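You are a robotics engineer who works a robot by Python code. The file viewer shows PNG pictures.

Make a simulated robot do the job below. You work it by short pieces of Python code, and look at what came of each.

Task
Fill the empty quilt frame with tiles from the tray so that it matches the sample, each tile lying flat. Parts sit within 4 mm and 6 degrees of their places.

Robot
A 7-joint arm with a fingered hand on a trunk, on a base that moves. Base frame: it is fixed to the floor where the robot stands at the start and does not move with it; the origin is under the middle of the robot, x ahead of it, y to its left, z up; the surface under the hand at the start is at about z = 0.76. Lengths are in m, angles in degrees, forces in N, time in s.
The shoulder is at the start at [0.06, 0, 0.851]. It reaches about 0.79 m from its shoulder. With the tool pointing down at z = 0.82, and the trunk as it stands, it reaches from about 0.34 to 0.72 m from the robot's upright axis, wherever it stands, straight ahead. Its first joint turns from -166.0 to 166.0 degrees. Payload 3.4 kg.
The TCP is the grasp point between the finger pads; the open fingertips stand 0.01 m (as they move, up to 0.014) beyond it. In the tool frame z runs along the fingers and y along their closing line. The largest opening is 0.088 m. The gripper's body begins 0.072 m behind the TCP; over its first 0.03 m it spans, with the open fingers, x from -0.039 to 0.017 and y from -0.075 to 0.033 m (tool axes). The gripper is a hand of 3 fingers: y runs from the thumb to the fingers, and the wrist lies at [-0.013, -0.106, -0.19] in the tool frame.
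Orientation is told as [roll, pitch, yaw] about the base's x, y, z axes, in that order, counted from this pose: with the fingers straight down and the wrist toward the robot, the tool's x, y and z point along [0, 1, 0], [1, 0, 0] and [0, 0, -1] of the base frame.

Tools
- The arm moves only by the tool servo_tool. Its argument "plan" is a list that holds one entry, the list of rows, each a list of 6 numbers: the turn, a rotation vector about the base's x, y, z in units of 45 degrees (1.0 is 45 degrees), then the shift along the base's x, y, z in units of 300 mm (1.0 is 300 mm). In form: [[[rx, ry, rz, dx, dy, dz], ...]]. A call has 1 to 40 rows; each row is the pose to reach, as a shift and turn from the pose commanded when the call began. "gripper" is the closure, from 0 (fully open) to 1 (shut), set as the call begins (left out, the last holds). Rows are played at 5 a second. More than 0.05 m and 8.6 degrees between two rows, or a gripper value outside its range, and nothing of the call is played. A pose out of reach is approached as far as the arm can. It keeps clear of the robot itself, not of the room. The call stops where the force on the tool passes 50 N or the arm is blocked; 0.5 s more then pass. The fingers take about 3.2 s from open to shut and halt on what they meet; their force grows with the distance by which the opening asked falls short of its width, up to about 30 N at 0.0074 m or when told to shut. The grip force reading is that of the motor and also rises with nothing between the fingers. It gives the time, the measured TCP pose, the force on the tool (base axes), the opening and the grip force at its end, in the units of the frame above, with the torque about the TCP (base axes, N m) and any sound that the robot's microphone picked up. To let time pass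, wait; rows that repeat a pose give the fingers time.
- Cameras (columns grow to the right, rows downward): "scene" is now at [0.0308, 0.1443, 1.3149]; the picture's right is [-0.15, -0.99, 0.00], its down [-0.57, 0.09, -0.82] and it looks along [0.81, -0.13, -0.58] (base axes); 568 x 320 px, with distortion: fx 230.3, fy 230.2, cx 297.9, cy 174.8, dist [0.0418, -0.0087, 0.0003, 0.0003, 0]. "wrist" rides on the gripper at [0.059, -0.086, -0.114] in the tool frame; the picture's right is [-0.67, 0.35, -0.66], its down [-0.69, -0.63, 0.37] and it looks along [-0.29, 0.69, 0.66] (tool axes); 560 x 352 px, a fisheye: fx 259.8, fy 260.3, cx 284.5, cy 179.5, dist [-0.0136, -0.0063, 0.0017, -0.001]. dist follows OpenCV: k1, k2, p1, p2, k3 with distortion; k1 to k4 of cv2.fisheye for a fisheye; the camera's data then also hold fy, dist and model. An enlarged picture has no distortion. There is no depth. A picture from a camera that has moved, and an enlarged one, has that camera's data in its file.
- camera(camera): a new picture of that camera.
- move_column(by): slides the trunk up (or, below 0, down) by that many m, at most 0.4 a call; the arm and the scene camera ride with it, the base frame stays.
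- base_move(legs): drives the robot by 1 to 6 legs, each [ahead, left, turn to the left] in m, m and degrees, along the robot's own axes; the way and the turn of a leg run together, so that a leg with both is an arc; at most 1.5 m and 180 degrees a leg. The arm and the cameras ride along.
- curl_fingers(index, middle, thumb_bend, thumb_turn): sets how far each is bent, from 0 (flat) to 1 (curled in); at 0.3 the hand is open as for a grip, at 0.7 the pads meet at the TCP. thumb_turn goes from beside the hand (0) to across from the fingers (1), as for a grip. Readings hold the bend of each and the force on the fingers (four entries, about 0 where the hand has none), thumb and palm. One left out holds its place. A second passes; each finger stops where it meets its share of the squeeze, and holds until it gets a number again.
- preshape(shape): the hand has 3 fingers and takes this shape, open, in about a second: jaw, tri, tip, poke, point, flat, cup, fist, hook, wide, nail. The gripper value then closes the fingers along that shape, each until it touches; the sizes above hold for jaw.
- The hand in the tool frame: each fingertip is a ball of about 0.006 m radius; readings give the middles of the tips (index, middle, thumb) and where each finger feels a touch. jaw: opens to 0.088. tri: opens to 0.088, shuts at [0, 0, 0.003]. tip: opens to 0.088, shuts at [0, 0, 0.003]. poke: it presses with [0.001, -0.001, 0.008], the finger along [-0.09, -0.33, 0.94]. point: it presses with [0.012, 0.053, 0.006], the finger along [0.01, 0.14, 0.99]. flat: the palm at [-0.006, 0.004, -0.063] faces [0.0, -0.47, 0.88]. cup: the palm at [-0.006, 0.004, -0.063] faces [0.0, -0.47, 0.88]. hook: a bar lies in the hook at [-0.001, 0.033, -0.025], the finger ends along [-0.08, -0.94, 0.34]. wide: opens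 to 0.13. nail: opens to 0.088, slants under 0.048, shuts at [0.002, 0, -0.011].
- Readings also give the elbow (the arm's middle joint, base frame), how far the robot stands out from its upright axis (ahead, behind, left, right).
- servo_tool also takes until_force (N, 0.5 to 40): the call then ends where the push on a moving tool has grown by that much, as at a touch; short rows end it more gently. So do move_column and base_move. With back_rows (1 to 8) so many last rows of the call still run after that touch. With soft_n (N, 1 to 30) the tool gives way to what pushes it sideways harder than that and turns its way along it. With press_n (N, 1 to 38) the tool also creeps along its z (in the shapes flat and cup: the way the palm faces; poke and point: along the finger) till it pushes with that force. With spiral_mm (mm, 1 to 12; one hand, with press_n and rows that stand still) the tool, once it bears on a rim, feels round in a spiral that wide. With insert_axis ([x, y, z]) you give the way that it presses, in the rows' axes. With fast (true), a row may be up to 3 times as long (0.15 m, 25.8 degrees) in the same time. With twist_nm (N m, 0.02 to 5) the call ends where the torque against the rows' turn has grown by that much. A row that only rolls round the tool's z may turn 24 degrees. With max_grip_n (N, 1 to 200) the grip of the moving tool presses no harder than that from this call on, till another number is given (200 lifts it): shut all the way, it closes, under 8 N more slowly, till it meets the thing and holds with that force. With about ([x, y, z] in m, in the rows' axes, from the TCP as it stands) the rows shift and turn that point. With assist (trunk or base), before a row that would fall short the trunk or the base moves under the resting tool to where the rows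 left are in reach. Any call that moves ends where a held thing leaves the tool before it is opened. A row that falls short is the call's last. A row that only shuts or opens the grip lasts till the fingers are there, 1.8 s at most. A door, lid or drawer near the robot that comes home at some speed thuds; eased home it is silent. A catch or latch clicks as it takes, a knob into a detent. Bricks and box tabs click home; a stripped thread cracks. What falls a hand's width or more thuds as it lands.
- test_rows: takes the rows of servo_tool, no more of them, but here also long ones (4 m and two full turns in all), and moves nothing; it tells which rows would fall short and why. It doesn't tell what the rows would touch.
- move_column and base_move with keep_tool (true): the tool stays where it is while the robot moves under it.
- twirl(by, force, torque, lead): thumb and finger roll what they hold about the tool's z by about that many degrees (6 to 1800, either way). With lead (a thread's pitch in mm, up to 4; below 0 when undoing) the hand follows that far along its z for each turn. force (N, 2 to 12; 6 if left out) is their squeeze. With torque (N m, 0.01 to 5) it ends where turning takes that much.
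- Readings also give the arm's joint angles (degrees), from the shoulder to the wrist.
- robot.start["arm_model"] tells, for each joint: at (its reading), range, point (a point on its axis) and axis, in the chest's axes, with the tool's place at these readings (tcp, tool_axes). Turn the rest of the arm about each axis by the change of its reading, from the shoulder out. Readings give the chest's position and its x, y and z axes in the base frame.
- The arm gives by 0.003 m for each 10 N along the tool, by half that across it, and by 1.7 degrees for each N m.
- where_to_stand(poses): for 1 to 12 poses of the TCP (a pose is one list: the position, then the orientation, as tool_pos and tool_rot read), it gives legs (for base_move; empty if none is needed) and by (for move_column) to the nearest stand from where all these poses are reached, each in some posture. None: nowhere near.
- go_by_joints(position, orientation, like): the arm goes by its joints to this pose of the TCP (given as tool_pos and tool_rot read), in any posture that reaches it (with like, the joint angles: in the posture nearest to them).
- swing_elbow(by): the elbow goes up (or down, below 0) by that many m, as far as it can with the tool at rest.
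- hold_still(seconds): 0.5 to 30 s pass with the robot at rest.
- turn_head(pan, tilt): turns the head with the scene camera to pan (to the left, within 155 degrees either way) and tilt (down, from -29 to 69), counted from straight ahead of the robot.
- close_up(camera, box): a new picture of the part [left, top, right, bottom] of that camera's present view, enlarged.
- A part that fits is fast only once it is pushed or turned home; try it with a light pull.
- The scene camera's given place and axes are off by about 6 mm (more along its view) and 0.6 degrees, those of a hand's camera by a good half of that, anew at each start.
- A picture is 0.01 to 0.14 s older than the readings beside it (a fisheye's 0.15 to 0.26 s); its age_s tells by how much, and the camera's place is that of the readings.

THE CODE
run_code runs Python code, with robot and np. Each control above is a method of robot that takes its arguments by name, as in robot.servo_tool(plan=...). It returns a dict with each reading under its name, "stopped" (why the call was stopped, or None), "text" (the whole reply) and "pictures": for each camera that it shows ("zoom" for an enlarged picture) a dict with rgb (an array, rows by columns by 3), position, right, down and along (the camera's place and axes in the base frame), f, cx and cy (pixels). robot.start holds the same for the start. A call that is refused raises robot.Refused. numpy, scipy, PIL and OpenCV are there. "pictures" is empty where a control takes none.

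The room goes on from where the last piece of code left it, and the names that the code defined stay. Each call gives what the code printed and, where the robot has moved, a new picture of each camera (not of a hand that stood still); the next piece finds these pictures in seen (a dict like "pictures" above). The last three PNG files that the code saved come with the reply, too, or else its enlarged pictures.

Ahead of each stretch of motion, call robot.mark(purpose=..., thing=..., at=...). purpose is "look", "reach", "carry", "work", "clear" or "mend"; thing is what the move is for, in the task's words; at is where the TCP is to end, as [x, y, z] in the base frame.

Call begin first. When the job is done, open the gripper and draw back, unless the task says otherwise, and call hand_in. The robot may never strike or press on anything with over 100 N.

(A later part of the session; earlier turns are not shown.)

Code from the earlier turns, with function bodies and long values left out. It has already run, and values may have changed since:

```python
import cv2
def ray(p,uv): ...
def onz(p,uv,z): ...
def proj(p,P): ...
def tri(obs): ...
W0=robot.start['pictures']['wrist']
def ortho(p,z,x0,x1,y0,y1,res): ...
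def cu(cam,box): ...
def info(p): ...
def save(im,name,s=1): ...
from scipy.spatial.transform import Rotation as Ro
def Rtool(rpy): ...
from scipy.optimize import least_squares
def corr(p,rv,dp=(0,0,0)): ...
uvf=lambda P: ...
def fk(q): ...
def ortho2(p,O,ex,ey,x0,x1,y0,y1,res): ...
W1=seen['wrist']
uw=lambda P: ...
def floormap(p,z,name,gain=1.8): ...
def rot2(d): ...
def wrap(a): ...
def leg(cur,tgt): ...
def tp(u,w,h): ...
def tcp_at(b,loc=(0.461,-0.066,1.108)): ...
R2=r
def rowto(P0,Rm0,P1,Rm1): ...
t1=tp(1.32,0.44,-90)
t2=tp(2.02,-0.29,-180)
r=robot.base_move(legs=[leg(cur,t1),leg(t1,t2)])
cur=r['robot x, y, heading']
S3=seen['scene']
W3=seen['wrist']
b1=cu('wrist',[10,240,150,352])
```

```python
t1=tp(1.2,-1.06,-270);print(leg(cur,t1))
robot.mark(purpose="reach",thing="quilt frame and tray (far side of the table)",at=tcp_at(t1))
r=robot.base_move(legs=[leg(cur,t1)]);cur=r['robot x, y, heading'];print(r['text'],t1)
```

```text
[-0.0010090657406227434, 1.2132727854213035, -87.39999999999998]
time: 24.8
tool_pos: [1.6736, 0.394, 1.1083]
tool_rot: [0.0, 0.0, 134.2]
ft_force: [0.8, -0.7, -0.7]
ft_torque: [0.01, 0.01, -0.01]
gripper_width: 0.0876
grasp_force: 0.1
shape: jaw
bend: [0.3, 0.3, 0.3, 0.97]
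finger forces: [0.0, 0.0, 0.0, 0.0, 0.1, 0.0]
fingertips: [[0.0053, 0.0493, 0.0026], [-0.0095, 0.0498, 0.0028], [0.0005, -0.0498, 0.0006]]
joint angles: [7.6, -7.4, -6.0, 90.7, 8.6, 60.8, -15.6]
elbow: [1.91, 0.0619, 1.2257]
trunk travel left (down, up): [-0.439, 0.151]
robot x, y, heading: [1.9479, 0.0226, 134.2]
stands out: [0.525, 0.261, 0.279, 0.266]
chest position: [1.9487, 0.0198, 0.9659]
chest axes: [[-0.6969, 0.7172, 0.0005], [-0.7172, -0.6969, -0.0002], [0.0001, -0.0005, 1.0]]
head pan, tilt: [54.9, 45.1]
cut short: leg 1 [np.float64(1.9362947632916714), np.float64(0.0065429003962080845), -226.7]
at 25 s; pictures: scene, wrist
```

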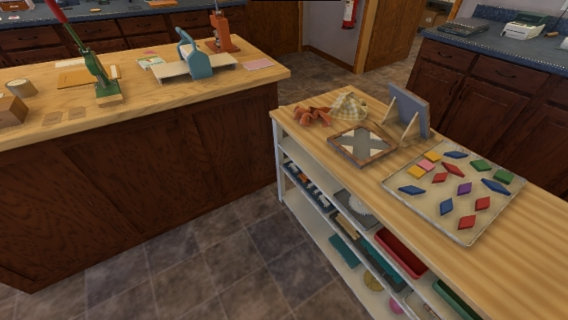

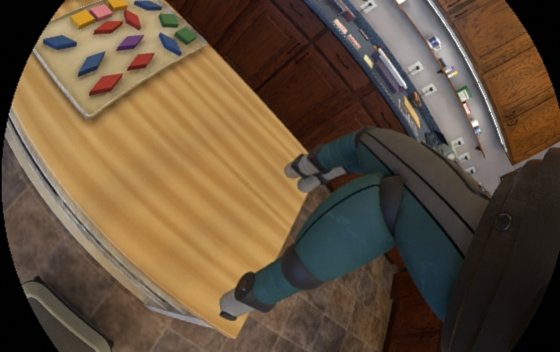

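```python
S4=seen['scene'];W4=seen['wrist'];R4=r
def bframe(r):
    x,y,h=r['robot x, y, heading'];h=np.radians(h)
    return np.array([x,y,0]),np.array([np.cos(h),np.sin(h),0]),np.array([-np.sin(h),np.cos(h),0])
B,EX,EY=bframe(R4)
def topview(p,z,x0,x1,y0,y1,res,name=None,grid=0.05,gain=1.0):
    im=ortho2(p,B+[0,0,z],-EY,EX,-y1,-y0,x0,x1,res);im=np.clip(im*gain,0,255).astype(np.uint8)
    if grid:
        for y in np.arange(np.ceil(y0/grid)*grid,y1,grid):
            k=int(round((y1-y)/res));cv2.line(im,(k,0),(k,5000),(90,90,90),1);cv2.putText(im,'%.2f'%y,(k+2,12),0,0.4,(255,255,255))
        for x in np.arange(np.ceil(x0/grid)*grid,x1,grid):
            k=int(round((x1-x)/res));cv2.line(im,(0,k),(5000,k),(90,90,90),1);cv2.putText(im,'%.2f'%x,(2,k-3),0,0.4,(255,255,255))
    if name: save(im,name)
    return im
s5=cu('scene',[300,80,560,250])
topview(corr(s5,[-1.1,0,0]),0.777,0.4,1.1,0.1,1.0,0.0008,'a.png',0.1)
topview(W4,0.76,0.3,1.1,-0.4,0.7,0.001,'b.png',0.1)
s6=cu('scene',[250,130,520,320]);save(np.clip(s6['rgb']*1.7,0,255).astype(np.uint8),'c.png',2)
```

```text
at 25 s; pictures: a.png, b.png, c.png
```

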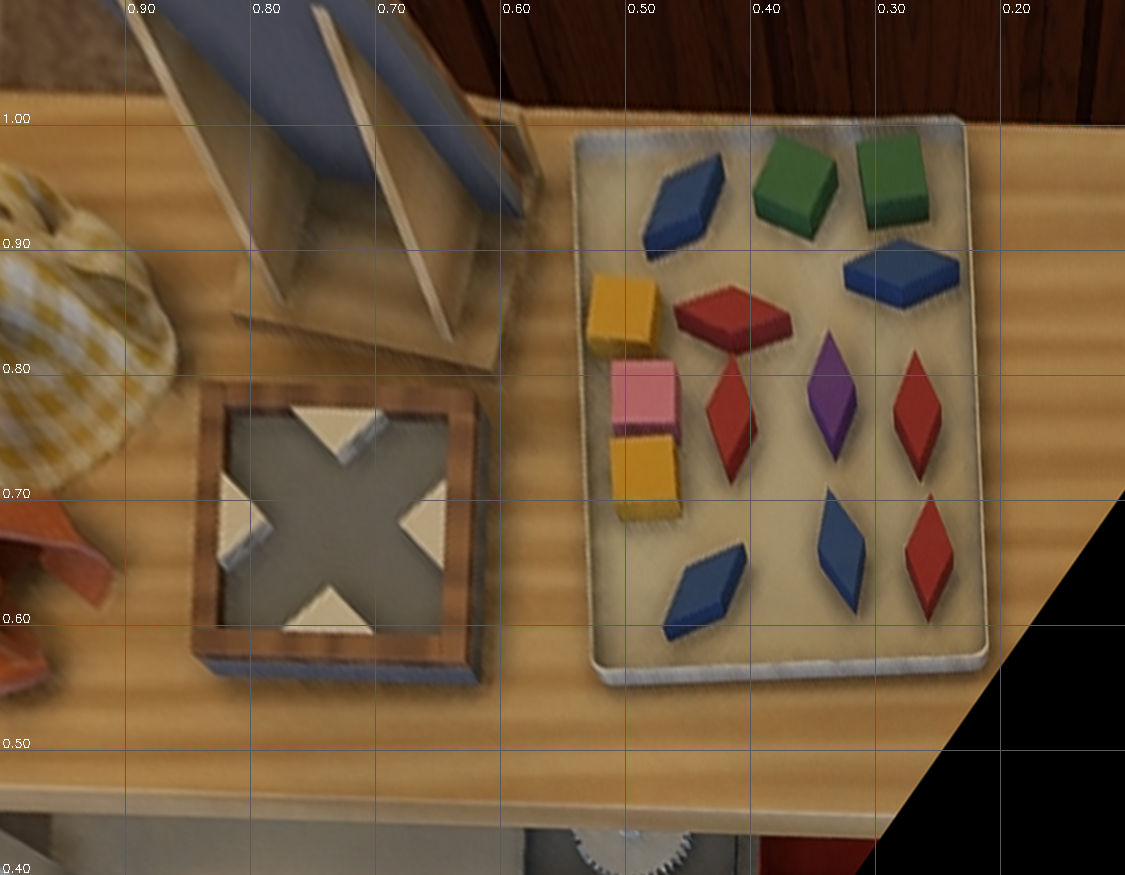

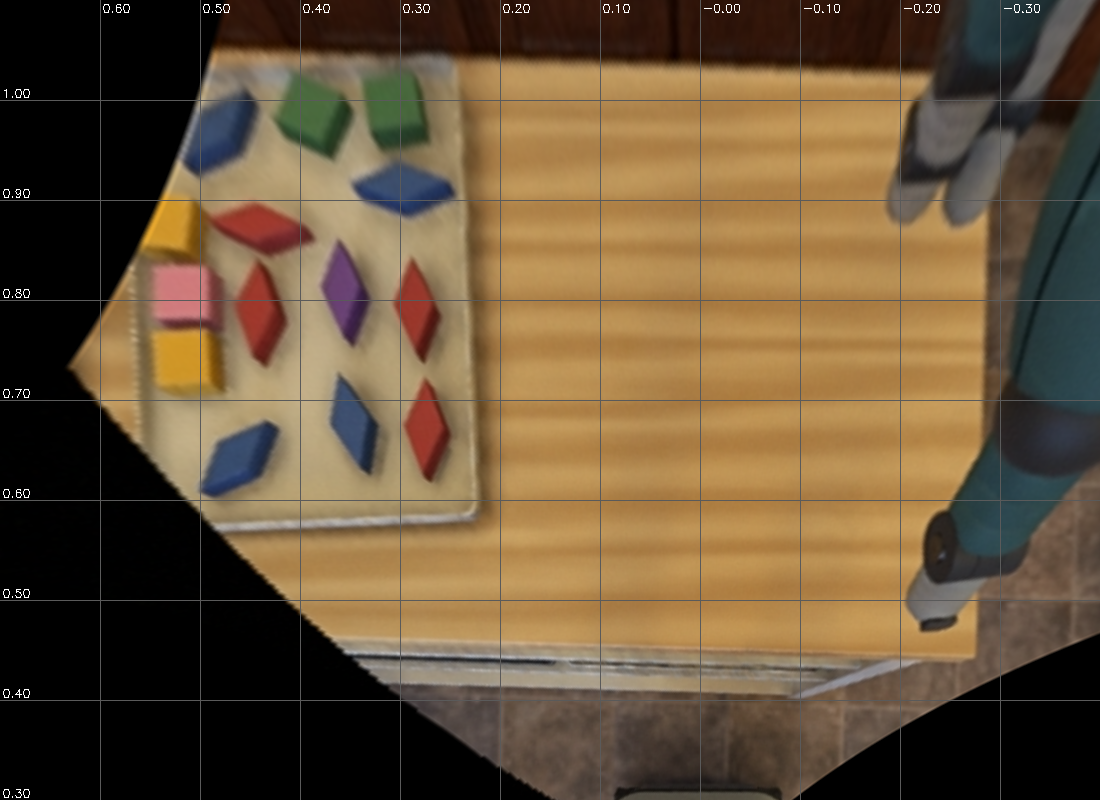

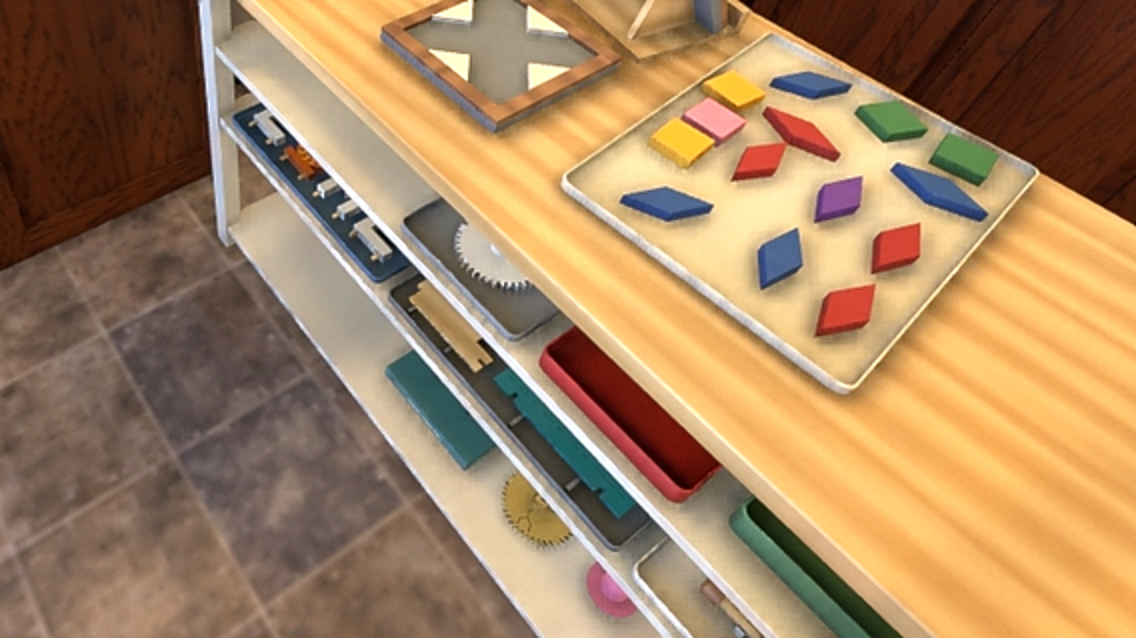

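```python
robot.mark(purpose="look",thing="quilt frame and tray",at=r['tool_pos'])
r=robot.turn_head(pan=12,tilt=55)
S5=r['pictures']['scene']
print(info(S5))
uvb=proj(S5,B+0.23*EX+0.05*EY+[0,0,0.2])[0];print(uvb)
sb=cu('scene',[uvb[0]-70,min(uvb[1]-40,240),uvb[0]+70,min(uvb[1]+40,320)]);save(np.clip(sb['rgb']*1.8,0,255).astype(np.uint8),'a.png',2)
wb=cu('wrist',[22,262,125,352]);save(np.clip(wb['rgb']*1.8,0,255).astype(np.uint8),'b.png',2)
```

```text
Traceback (most recent call last):
  File "code17", line 4, in <module>
    S5=r['pictures']['scene']
       ~~~~~~~~~~~~~^^^^^^^^^
KeyError: 'scene'
at 26 s; pictures: scene, wrist
```

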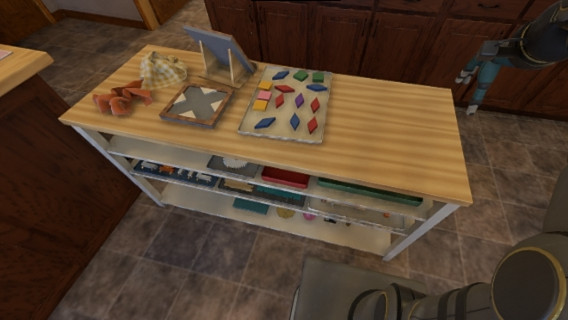

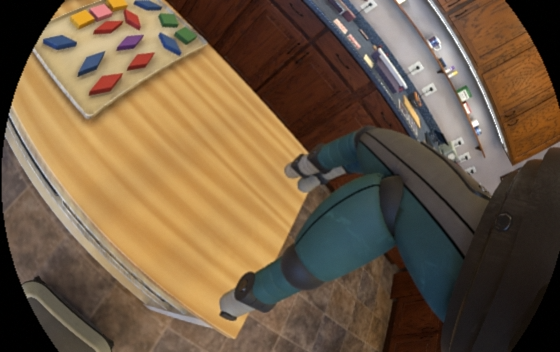

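```python
S5=seen['scene'];R5=r
sb=cu('scene',[280,230,440,320]);save(np.clip(sb['rgb']*2.2,0,255).astype(np.uint8),'a.png',2)
wb=cu('wrist',[22,262,125,352]);save(np.clip(wb['rgb']*1.8,0,255).astype(np.uint8),'b.png',2)
sh=cu('scene',[420,55,530,125])
tips=np.array(r['tool_pos'])+np.array(r['fingertips'])@Rtool(r['tool_rot']).T
im=np.clip(sh['rgb']*1.8,0,255).astype(np.uint8)
for u,v in proj(sh,tips): cv2.circle(im,(int(round(u)),int(round(v))),2,(255,0,255),-1)
save(im,'c.png',2);print(info(sh))
S5_frame=cu('scene',[150,75,245,135]);S5_tray=cu('scene',[230,58,340,148])
```

```text
{'position': array([ 1.8149, -0.093 ,  1.4004]), 'right': array([0.5569, 0.8306, 0.0005]), 'down': array([ 0.6795, -0.4552, -0.5754]), 'along': array([-0.4776,  0.3208, -0.8179]), 'f': 1060.7, 'cx': -508.9, 'cy': 541.5, 'age_s': 0.04}
at 26 s; pictures: a.png, b.png, c.png
```

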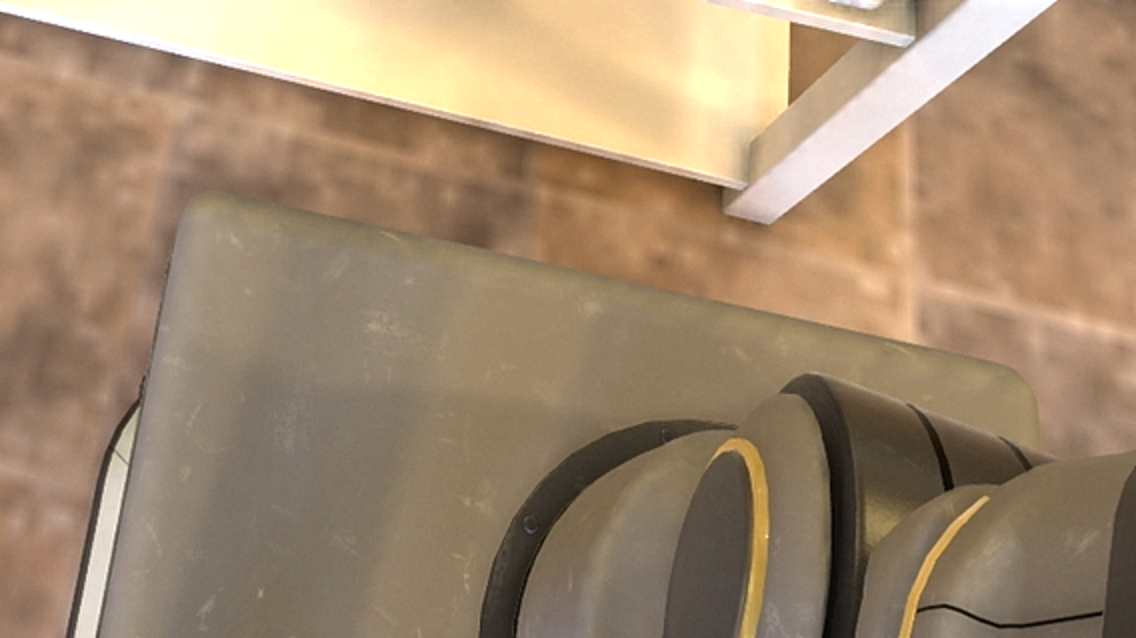

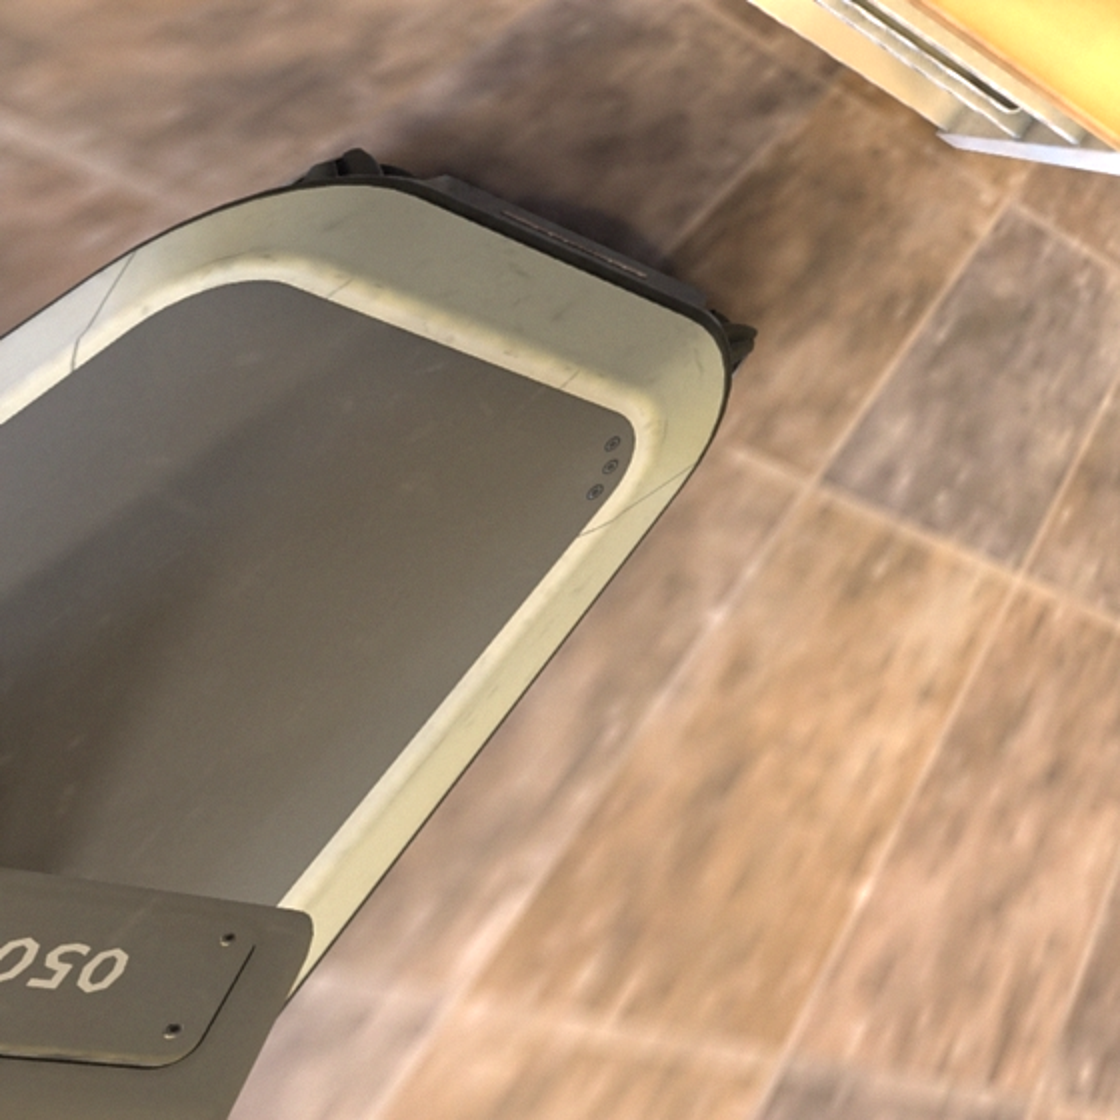

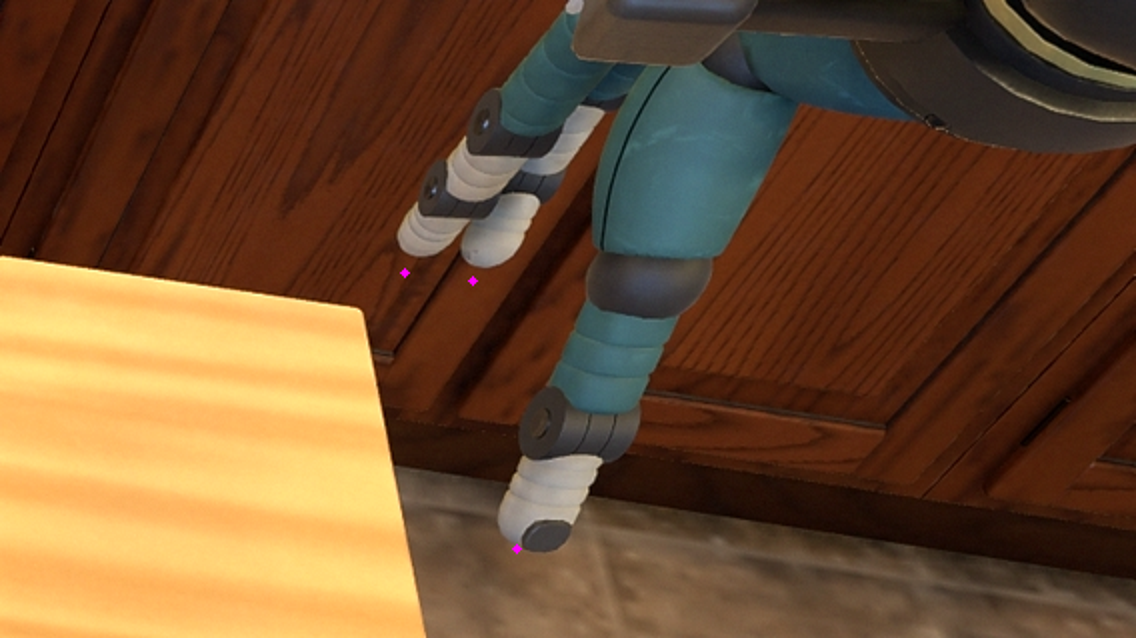

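```python
loc=lambda P:np.stack([(P-B)@EX,(P-B)@EY,P[...,2]],-1)
sbc=corr(sb,[-0.9,0,0])
X,e=tri([(sbc,np.array([112,450])/2),(wb,np.array([134,252])/2)]);print(loc(X),e)
for z in (0.05,0.1,0.15,0.2,0.25): print(z,loc(onz(wb,np.array([[357,149],[755,332],[450,177],[690,288],[134,248],[702,464]])/2,z))[:,:2].round(3).tolist())
X,e=tri([(sbc,np.array([1025,378])/2),(wb,np.array([270,1030])/2)]);print(loc(X),e)
for z in (0.7,0.75,0.8): print(z,loc(onz(sbc,np.array([[230,193],[990,362]])/2,z)).round(3).tolist(),loc(onz(wb,np.array([[20,872],[290,908]])/2,z)).round(3).tolist())
print(loc(onz(sbc,np.array([[770,224]])/2,0)),loc(onz(wb,np.array([[950,146]])/2,0)))
print(loc(onz(sbc,np.array([[740,188],[10,14]])/2,0.1)),loc(onz(wb,np.array([[936,128],[750,1]])/2,0.1)))
```

```text
[0.1573 0.2168 0.2031] [array([0.9, 0.8]), array([-0.4, -0.9])]
0.05 [[0.224, 0.211], [0.222, -0.196], [0.232, 0.138], [0.231, -0.109], [0.126, 0.251], [0.126, -0.239]]
0.1 [[0.23, 0.201], [0.228, -0.187], [0.238, 0.132], [0.237, -0.104], [0.137, 0.24], [0.136, -0.229]]
0.15 [[0.236, 0.192], [0.234, -0.179], [0.244, 0.126], [0.243, -0.1], [0.147, 0.229], [0.147, -0.219]]
0.2 [[0.242, 0.183], [0.241, -0.171], [0.25, 0.12], [0.249, -0.095], [0.158, 0.218], [0.157, -0.209]]
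0.25 [[0.249, 0.174], [0.247, -0.163], [0.256, 0.114], [0.255, -0.091], [0.168, 0.208], [0.168, -0.199]]
[ 0.171  -0.0938  0.7937] [array([-7.9, -3.4]), array([3.6, 9.5])]
0.7 [[0.2, 0.173, 0.7], [0.198, -0.128, 0.7]] [[0.149, -0.017, 0.7], [0.149, -0.088, 0.7]]
0.75 [[0.186, 0.173, 0.75], [0.184, -0.107, 0.75]] [[0.17, -0.016, 0.75], [0.171, -0.08, 0.75]]
0.8 [[0.173, 0.174, 0.8], [0.171, -0.085, 0.8]] [[0.191, -0.014, 0.8], [0.192, -0.072, 0.8]]
[[ 0.4566 -0.2651  0.    ]] [[ 0.4496 -0.2558  0.    ]]
[[ 0.4472 -0.2112  0.1   ]
 [ 0.4653  0.3709  0.1   ]] [[ 0.4517 -0.2053  0.1   ]
 [ 0.464   0.0722  0.1   ]]
at 26 s; pictures: none, as the robot has not moved
```

```python
cur=r['robot x, y, heading'];P=B+0.196*EX+0.29*EY;t1=[P[0],P[1],cur[2]-1.55]
robot.mark(purpose="reach",thing="green square tile in the tray",at=tcp_at(t1))
r=robot.base_move(legs=[leg(cur,t1)]);cur=r['robot x, y, heading'];print(r['text'],t1)
```

```text
time: 28.7
tool_pos: [1.3425, 0.3442, 1.1089]
tool_rot: [-0.1, -0.1, 132.3]
ft_force: [0.0, 0.6, 1.0]
ft_torque: [0.0, 0.0, -0.04]
gripper_width: 0.0876
grasp_force: 0.0
shape: jaw
bend: [0.3, 0.3, 0.3, 0.97]
finger forces: [0.0, 0.0, 0.0, 0.1, 0.1, 0.0]
fingertips: [[0.0053, 0.0493, 0.0026], [-0.0095, 0.0498, 0.0028], [0.0005, -0.0498, 0.0006]]
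joint angles: [7.6, -7.4, -6.0, 90.7, 8.6, 60.8, -15.6]
elbow: [1.5692, 0.0092, 1.2286]
trunk travel left (down, up): [-0.439, 0.151]
robot x, y, heading: [1.6055, -0.0385, 132.4]
stands out: [0.525, 0.274, 0.282, 0.281]
chest position: [1.6057, -0.0397, 0.9657]
chest axes: [[-0.673, 0.7396, 0.0007], [-0.7396, -0.673, -0.0002], [0.0003, -0.0007, 1.0]]
head pan, tilt: [12.0, 54.9] [np.float64(1.6033515636218654), np.float64(-0.039063400728329006), 132.64999999999998]
at 29 s; pictures: scene, wrist
```

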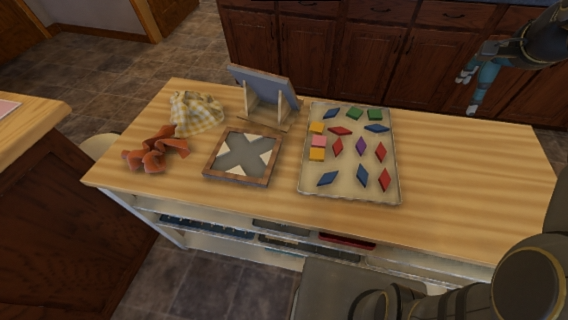

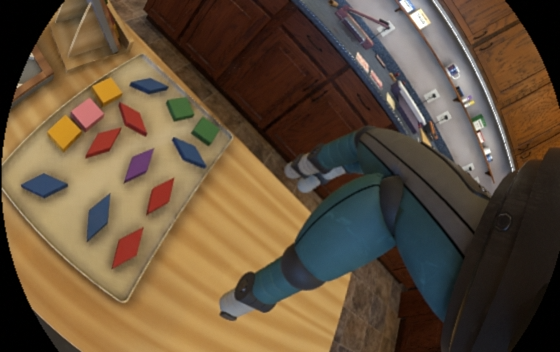

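```python
S6=seen['scene'];W6=seen['wrist'];R6=r
B,EX,EY=bframe(r);HD=r['robot x, y, heading'][2]
def glob(p): p=np.array(p,float);return B+p[...,:1]*EX+p[...,1:2]*EY+p[...,2:]*np.array([0,0,1.])
f6=cu('scene',[190,124,298,190]);save(f6['rgb'],'a.png',2.5);print(info(f6))
t6=cu('scene',[300,135,394,188]);save(t6['rgb'],'b.png',2.5);print(info(t6))
w6=cu('wrist',[40,75,150,165]);save(w6['rgb'],'c.png',2);print(info(w6))
```

```text
{'position': array([ 1.4685, -0.1469,  1.4004]), 'right': array([0.5841, 0.8116, 0.0004]), 'down': array([ 0.6639, -0.4775, -0.5755]), 'along': array([-0.467 ,  0.3364, -0.8178]), 'f': 1114.4, 'cx': 542.5, 'cy': 245.2, 'age_s': 0.032}
{'position': array([ 1.4685, -0.1469,  1.4004]), 'right': array([0.5841, 0.8116, 0.0004]), 'down': array([ 0.6639, -0.4775, -0.5755]), 'along': array([-0.467 ,  0.3364, -0.8178]), 'f': 1388.5, 'cx': -9.9, 'cy': 239.5, 'age_s': 0.032}
{'position': array([1.3566, 0.2408, 1.2224]), 'right': array([0.2598, 0.7084, 0.6562]), 'down': array([ 0.9311, -0.0036, -0.3648]), 'along': array([-0.2561,  0.7058, -0.6605]), 'f': 551.7, 'cx': 876.1, 'cy': 483.8, 'age_s': 0.188}
at 29 s; pictures: a.png, b.png, c.png
```

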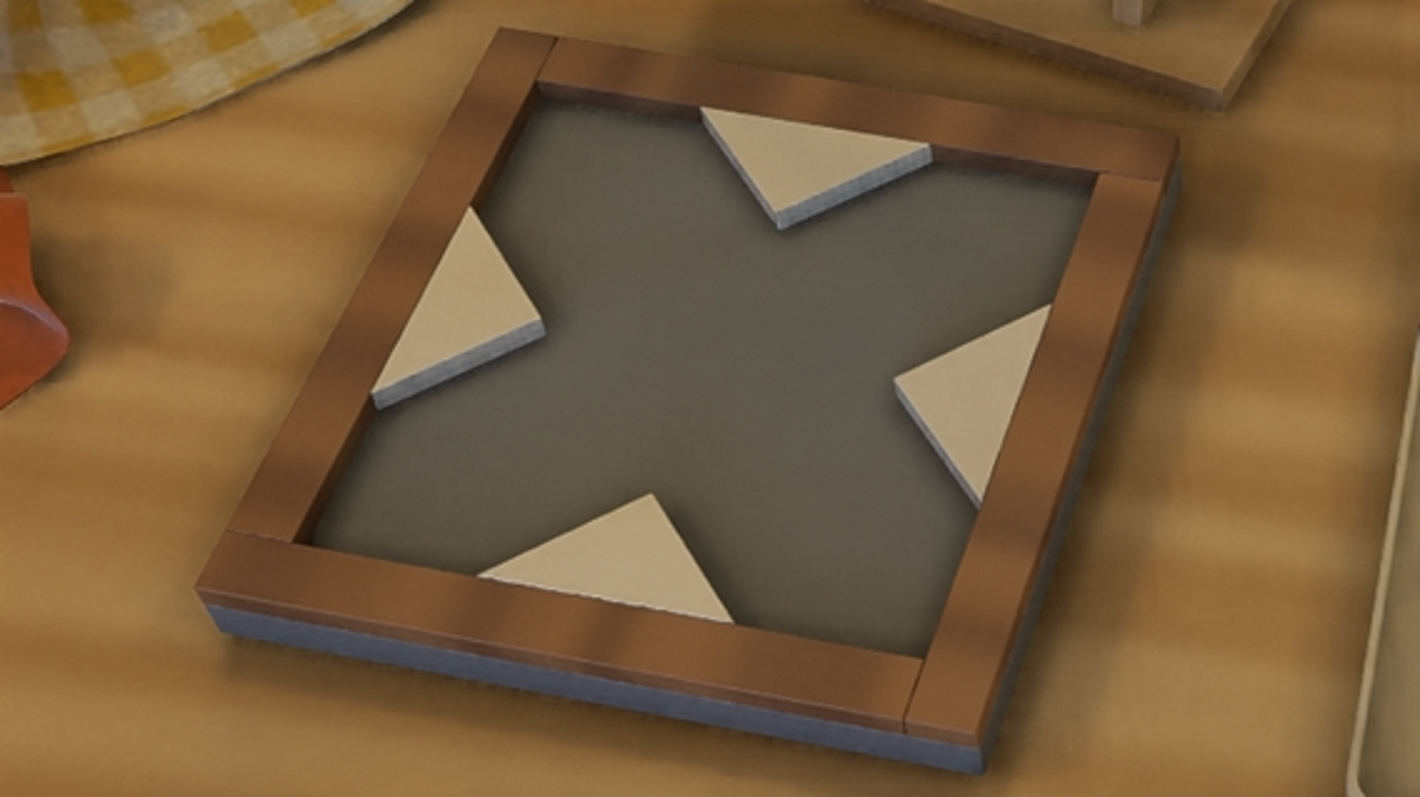

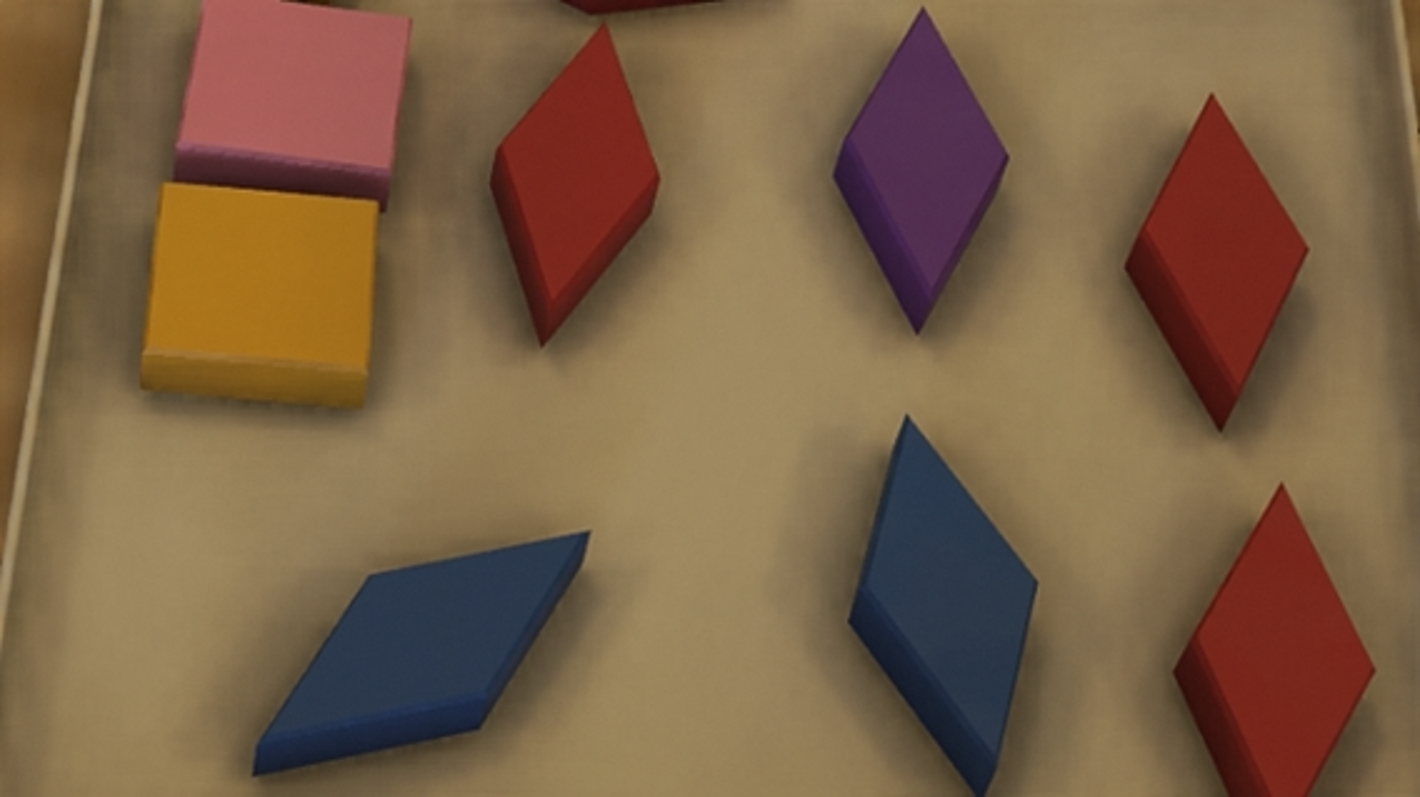

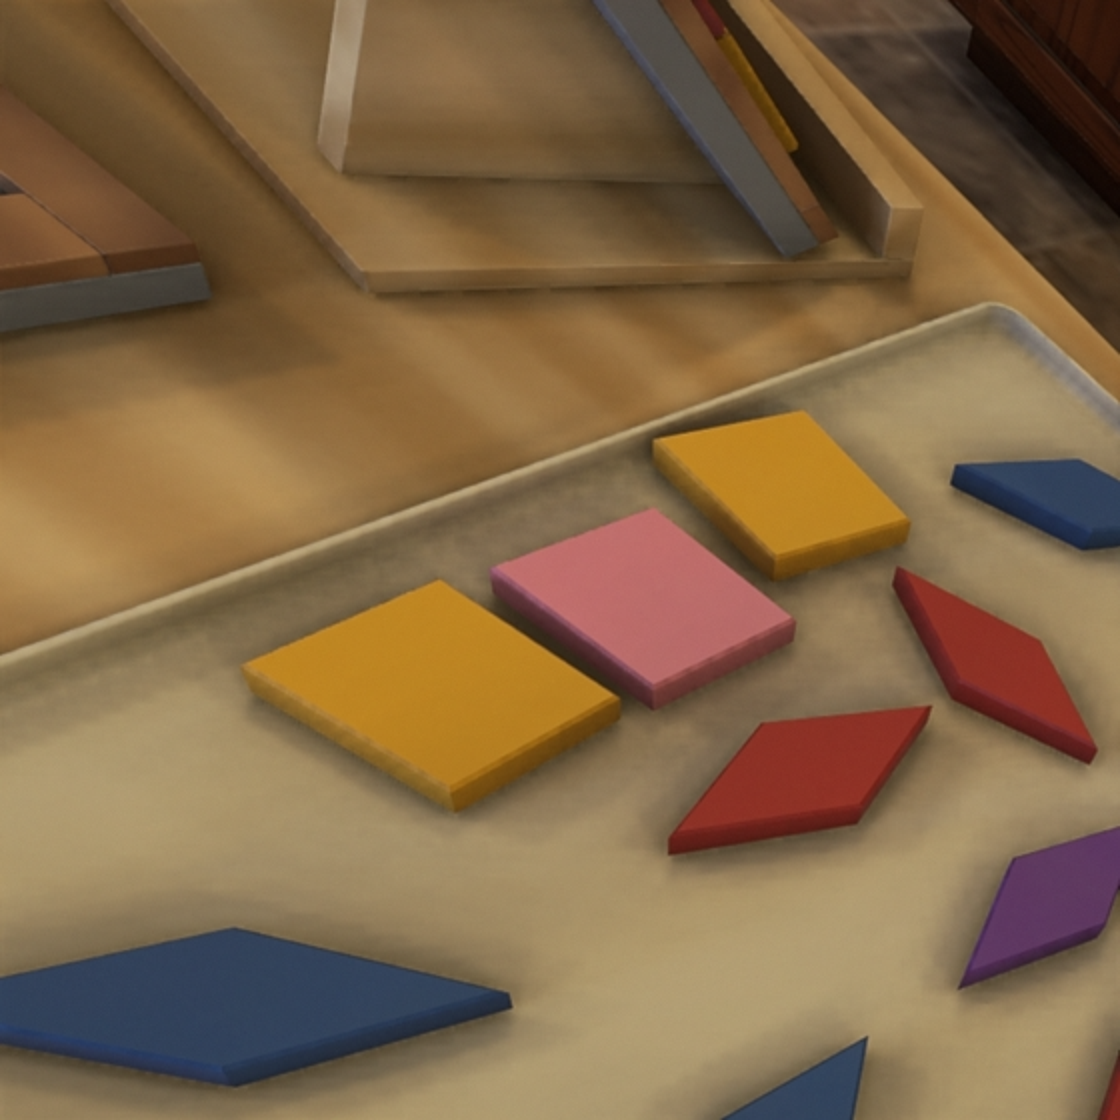

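```python
from scipy.spatial import ConvexHull
from scipy.ndimage import map_coordinates, gaussian_filter1d
def tolocal(p,cam,fr=None):
    B_,EX_,EY_=fr or (B,EX,EY);M=np.stack([EX_,EY_,[0,0,1.]])
    C=M@np.stack([p['right'],p['down'],p['along']],1);U_,_,Vt=np.linalg.svd(C)
    return dict(rgb=p['rgb'],C=U_@Vt,p=M@(p['position']-B_),f=p['f'],c=np.array([p['cx'],p['cy']]),cam=cam)
CAL={'scene':np.array([-0.9,0,0,0,0,0.]),'wrist':np.zeros(6)}   # deg, mm in camera axes
def campose(v,cal=None):
    k=(cal or CAL)[v['cam']]
    return v['C']@Ro.from_rotvec(np.radians(k[:3])).as_matrix(),v['p']+v['C']@k[3:6]*1e-3
def pj(v,P,cp=None):
    C,p=cp or campose(v);c=(np.atleast_2d(P)-p)@C
    return c[:,:2]/c[:,2:]*v['f']+v['c']
def bp(v,uv,z,cp=None):
    C,p=cp or campose(v);uv=np.atleast_2d(np.array(uv,float));d=np.c_[(uv-v['c'])/v['f'],np.ones(len(uv))]@C.T
    return p+d*((z-p[2])/d[:,2])[:,None]
def shot(cam,P,full,margin=6,minsz=None):
    uv=proj(corr(full,CAL[cam][:3],CAL[cam][3:6]*1e-3),glob(P));lo=uv.min(0)-margin;hi=uv.max(0)+margin
    H_,W_=full['rgb'].shape[:2];m=np.array(minsz or ([84,47] if cam=='scene' else [60,60]),float)
    c=(lo+hi)/2;h=np.maximum(hi-lo,m)/2
    lo=np.maximum(c-h,0);hi=np.minimum(c+h,[W_,H_])
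    return tolocal(cu(cam,[lo[0],lo[1],hi[0],hi[1]]),cam)
def outline(kind,w):   # w: width across flats
    if kind=='S': return np.array([[1,1],[-1,1],[-1,-1],[1,-1]])*w/2
    return np.array([[1/np.sin(np.pi/8),0],[0,1/np.cos(np.pi/8)],[-1/np.sin(np.pi/8),0],[0,-1/np.cos(np.pi/8)]])*w/2
SH=dict(wS=0.051,wD=0.036,h=0.014,h1=0.004,h2=0.011,ib=0.001,it=0.0005)
def tverts(kind,sh=None):
    sh=sh or SH;w=sh['w'+kind]
    return np.vstack([np.c_[outline(kind,w-2*i),np.full(4,z)] for i,z in ((sh['ib'],0),(0,sh['h1']),(0,sh['h2']),(sh['it'],sh['h']))])
def Rz(d): return Ro.from_euler('z',d,degrees=True).as_matrix()
def tworld(kind,pose,z,sh=None): return tverts(kind,sh)@Rz(pose[2]).T+[pose[0],pose[1],z]
def score(rgb,col):
    x=rgb.astype(float)+4;n=x/x.sum(-1,keepdims=True);r_,g_,b_=n[...,0],n[...,1],n[...,2]
    if col=='R': return (r_-g_)-0.25
    if col=='B': return (b_-r_)-0.04
    if col=='G': return (g_-np.maximum(r_,b_))-0.06
    if col=='Y': return 0.16-b_
    if col=='P': return (r_-g_)-0.12
    if col=='V': return (b_-g_)-0.02
def samp(img,uv): return np.stack([map_coordinates(img[...,k].astype(float),[uv[...,1],uv[...,0]],order=1,mode='nearest') for k in range(3)],-1)
def sil_points(v,uv,col,rng=10,step=3,cut=3):
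    hull=uv[ConvexHull(uv).vertices];cen=hull.mean(0);out=[];H_,W_=v['rgb'].shape[:2]
    ts=np.arange(-rng-5,rng+5.01,0.25)
    for a,b in zip(hull,np.roll(hull,-1,0)):
        L=np.linalg.norm(b-a)
        if L<2*cut+1: continue
        t=(b-a)/L;n=np.array([t[1],-t[0]]);n*=np.sign(n@(a-cen))
        ss=np.arange(cut,L-cut,step);base=a+ss[:,None]*t
        G=base[:,None,None,:]+ts[None,:,None,None]*n+np.array([-1,0,1.])[None,None,:,None]*t
        pr=samp(v['rgb'],G).mean(2)
        for b0,p_ in zip(base,pr):
            s=score(p_,col);idx=np.where((s[:-1]>0)&(s[1:]<=0))[0];idx=idx[(idx>=18)&(idx<len(ts)-19)]
            if not len(idx): continue
            i=idx[np.argmin(abs(ts[idx]))]
            if (s[i-16:i-4]<=0).any() or (s[i+5:i+17]>0).any(): continue
            ci=p_[i-14:i-8].mean(0);co=p_[i+9:i+15].mean(0);d=ci-co
            if np.linalg.norm(d)<14: continue
            al=(p_-co)@d/(d@d)-0.5;j=np.where((al[i-8:i+8]>0)&(al[i-7:i+9]<=0))[0]
            if len(j)!=1: continue
            j=j[0]+i-8;tt=ts[j]+0.25*al[j]/(al[j]-al[j+1]);pt=b0+tt*n
            if 5<pt[0]<W_-6 and 5<pt[1]<H_-6: out.append(pt)
    return np.array(out).reshape(-1,2)
def hulldist(uv,pts):
    eq=ConvexHull(uv).equations;return (pts@eq[:,:2].T+eq[:,2]).max(1)
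# first guesses from the rectified near-side picture
px={'G1':((264,830),10),'G2':((422,814),-24),'B1':((602,782),49),'B2':((248,673),3),'R1':((519,594),0),'Y1':((698,590),-6),'P1':((658,453),0),'Y2':((657,331),4),'R2':((517,430),86),'V1':((356,470),93),'R3':((218,440),94),'R4':((195,205),90),'B3':((337,215),103),'B4':((558,147),49)}
sh0=tolocal(cu('scene',[290,95,410,210]),'scene')
g=bp(tolocal(cu('scene',[0,0,568,320]),'scene'),[[0,0]],0.777)
ref=loc(onz(corr(S6,[-0.9,0,0]),[[375,113],[384,180],[327,178],[316,127]],0.777))[:,:2]
srcp=np.array([px[k][0] for k in ('G1','R4','B4','Y1')])*[0.0005,-0.0005]
Mx,_=cv2.estimateAffinePartial2D(srcp.astype(np.float32),ref.astype(np.float32));ang=np.degrees(np.arctan2(Mx[1,0],Mx[0,0]));print(Mx,ang)
TL={k:np.array([*(Mx@[p_[0]*.0005,-p_[1]*.0005,1]),wrap(a_+ang)]) for k,(p_,a_) in px.items()}
kind=lambda k:'S' if k[0] in 'GYP' else 'D'
def draw(v,polys,name=None,s=2,pts=None,gain=1.0):
    im=cv2.resize(np.clip(v['rgb']*gain,0,255).astype(np.uint8),None,fx=s,fy=s,interpolation=cv2.INTER_CUBIC)
    for uv in polys: cv2.polylines(im,[np.round(((uv+.5)*s-.5)*16).astype(np.int32)],True,(0,255,255),1,cv2.LINE_AA,4)
    if pts is not None:
        for u in pts: cv2.circle(im,tuple(np.round((u+.5)*s-.5).astype(int)),1,(255,0,255),-1)
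    if name: save(im,name)
    return im
hl=lambda uv:uv[ConvexHull(uv).vertices]
ZT=0.763
draw(sh0,[hl(pj(sh0,tworld(kind(k),TL[k],ZT))) for k in TL],'a.png')
wh0=tolocal(cu('wrist',[20,70,230,275]),'wrist')
draw(wh0,[hl(pj(wh0,tworld(kind(k),TL[k],ZT))) for k in TL],'b.png');print(TL)
```

```text
[[-0.0083 -1.0065  0.3633]
 [ 1.0065 -0.0083 -0.1138]] 90.47078174471726
{'G1': array([  0.7799,   0.0224, 100.4708]), 'G2': array([ 0.7712,  0.1019, 66.4708]), 'B1': array([  0.7543,   0.1923, 139.4708]), 'B2': array([ 0.7009,  0.0137, 93.4708]), 'R1': array([ 0.66  ,  0.1498, 90.4708]), 'Y1': array([ 0.6573,  0.2399, 84.4708]), 'P1': array([ 0.5885,  0.2192, 90.4708]), 'Y2': array([ 0.5271,  0.2182, 94.4708]), 'R2': array([  0.5775,   0.1481, 176.4708]), 'V1': array([   0.5983,    0.0673, -176.5292]), 'R3': array([   0.5838,   -0.0023, -175.5292]), 'R4': array([   0.4656,   -0.0149, -179.5292]), 'B3': array([   0.4701,    0.0566, -166.5292]), 'B4': array([  0.4349,   0.1676, 139.4708])}
at 29 s; pictures: a.png, b.png
```

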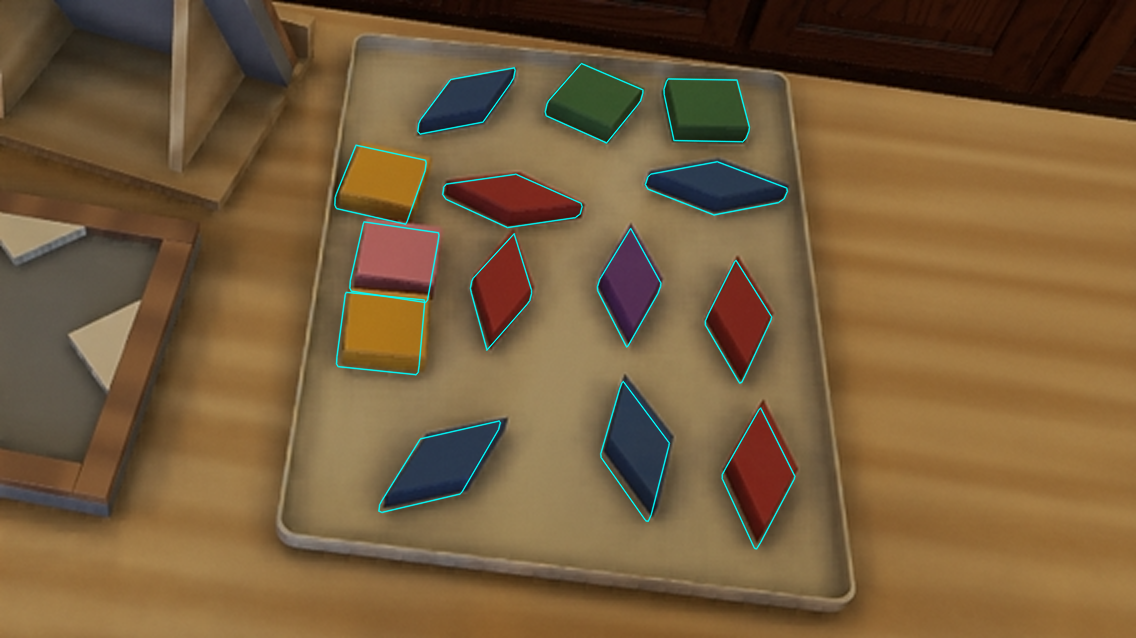

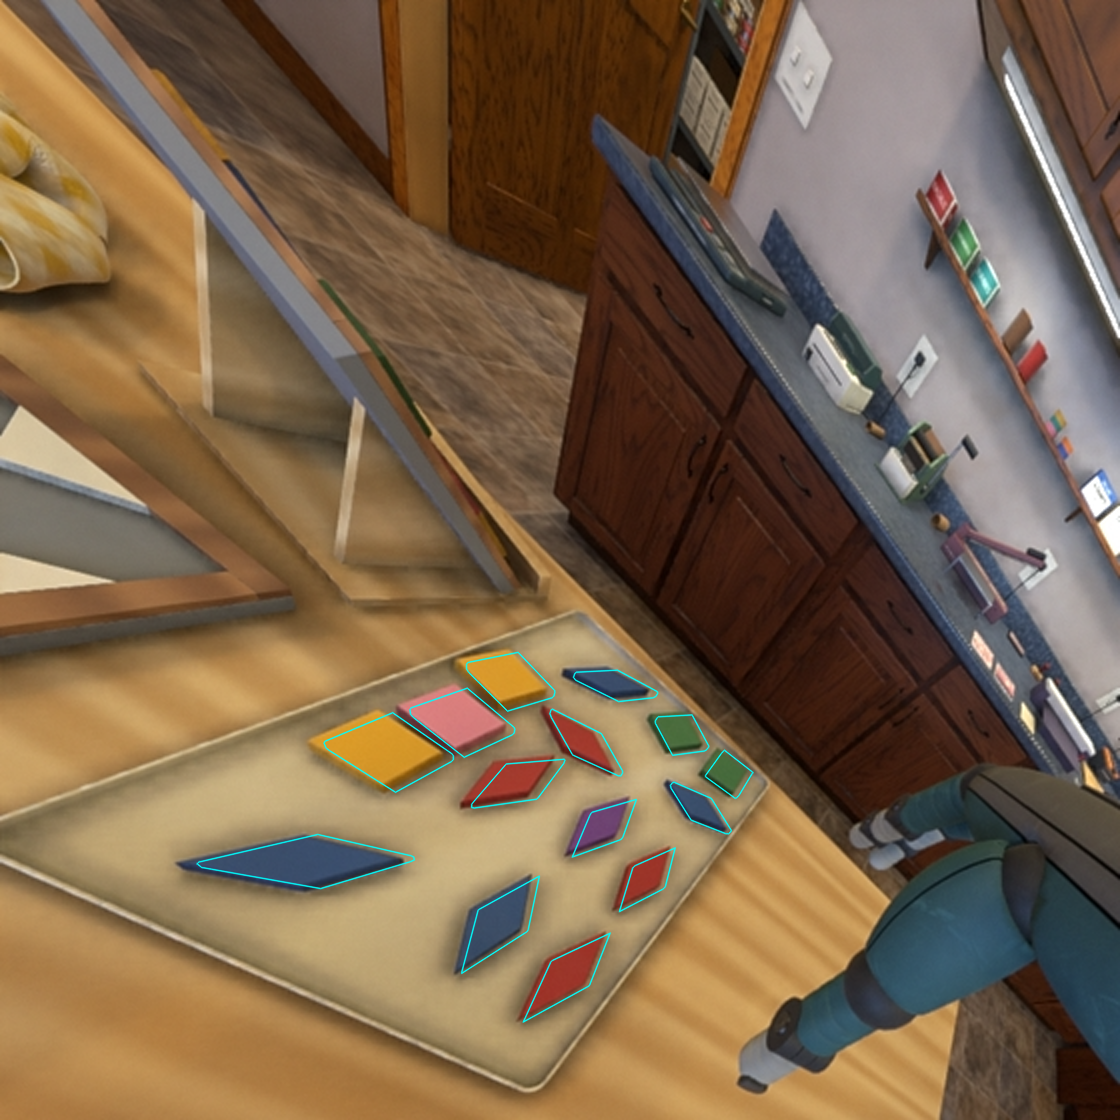

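```python
def blob_init(v,k,pose,z,col=None):
    m=(score(cv2.GaussianBlur(v['rgb'],(0,0),1.2),col or k[0])>0).astype(np.uint8)
    n,lab,st_,cen=cv2.connectedComponentsWithStats(m)
    hull=hl(pj(v,tworld(kind(k),pose,z)));mm=np.zeros_like(m);cv2.fillPoly(mm,[np.round(hull).astype(np.int32)],1)
    cnt=np.bincount(lab[mm>0],minlength=n);cnt[0]=0;i=cnt.argmax();M_=cv2.moments(hull.astype(np.float32))
    if i==0 or not 0.75<st_[i,4]/M_['m00']<1.3: return pose
    d=bp(v,cen[i],z+0.008)[0]-bp(v,[M_['m10']/M_['m00'],M_['m01']/M_['m00']],z+0.008)[0]
    return pose+[d[0],d[1],0]
def fit_tile(v,k,pose,z,init=True,rngs=(14,5,3)):
    pose=np.array(pose,float)
    if init: pose=blob_init(v,k,pose,z)
    cp=campose(v)
    for rng in rngs:
        pts=sil_points(v,pj(v,tworld(kind(k),pose,z),cp),k[0],rng)
        if len(pts)<12: return pose,pts,99
        s=least_squares(lambda x:hulldist(pj(v,tworld(kind(k),x*[1e-3,1e-3,1],z),cp),pts),pose*[1e3,1e3,1],loss='cauchy',f_scale=max(0.7,rng/4));pose=s.x*[1e-3,1e-3,1]
    return pose,pts,float(np.sqrt(np.mean(np.clip(s.fun,-2,2)**2)))
OBS=[];ims=[]
for k in TL:
    if k=='P1': continue
    for cam,full in (('scene',S6),('wrist',W6)):
        p0=TL[k]+([0,0.007,0] if cam=='wrist' else 0)
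        v=shot(cam,tworld(kind(k),p0,ZT),full)
        pose,pts,e=fit_tile(v,k,p0,ZT);print(k,cam,round(v['f']),pose,len(pts),round(e,2))
        OBS.append(dict(v=v,k=k,pts=pts,st=0))
        if k in('G1','Y1','R4'): ims.append(cv2.copyMakeBorder(im_:=draw(v,[hl(pj(v,tworld(kind(k),pose,ZT)))],None,1,pts),0,568-im_.shape[0],0,568-im_.shape[1],0))
save(np.vstack([np.hstack(ims[0::2]),np.hstack(ims[1::2])]),'a.png')
```

```text
G1 scene 1566 [  0.7782   0.0219 100.3141] 93 1.43
G1 wrist 2061 [  0.7724   0.0289 100.9176] 119 0.46
G2 scene 1569 [ 0.7704  0.1009 66.9967] 93 1.42
G2 wrist 1804 [ 0.765   0.1094 67.2434] 113 0.44
B1 scene 1566 [  0.7524   0.1918 138.2625] 92 1.18
B1 wrist 1450 [  0.7444   0.1995 137.8662] 163 1.19
B2 scene 1566 [ 0.704   0.0125 93.2869] 112 1.27
B2 wrist 2008 [ 0.6964  0.0191 93.889 ] 171 1.02
R1 scene 1566 [ 0.6607  0.1481 88.3462] 113 1.39
R1 wrist 1435 [ 0.653   0.1553 88.6663] 132 0.7
Y1 scene 1560 [ 0.6603  0.2366 84.0346] 91 1.02
Y1 wrist 1080 [ 0.6505  0.2453 84.6061] 147 1.18
Y2 scene 1560 [ 0.5296  0.2148 95.7014] 110 1.09
Y2 wrist 836 [ 0.5202  0.2229 95.6965] 109 0.41
R2 scene 1566 [  0.5783   0.1466 177.1461] 94 1.21
R2 wrist 1243 [  0.5699   0.1536 178.5042] 120 0.2
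V1 scene 1566 [   0.6009    0.066  -176.7507] 97 1.11
V1 wrist 1638 [   0.5931    0.0715 -176.4158] 188 1.09
R3 scene 1566 [   0.5866   -0.0032 -175.9172] 101 0.87
R3 wrist 1820 [   0.579     0.0019 -175.7906] 145 0.72
R4 scene 1569 [   0.4704   -0.0162 -179.829 ] 116 1.03
R4 wrist 1346 [   0.4635   -0.0114 -179.0417] 227 0.87
B3 scene 1563 [   0.4735    0.0544 -164.826 ] 115 1.13
B3 wrist 1186 [   0.468     0.0608 -165.7114] 194 1.01
B4 scene 1563 [  0.4373   0.1644 137.1543] 121 1.22
B4 wrist 747 [  0.4275   0.1719 138.074 ] 216 1.1
at 29 s; pictures: a.png
```

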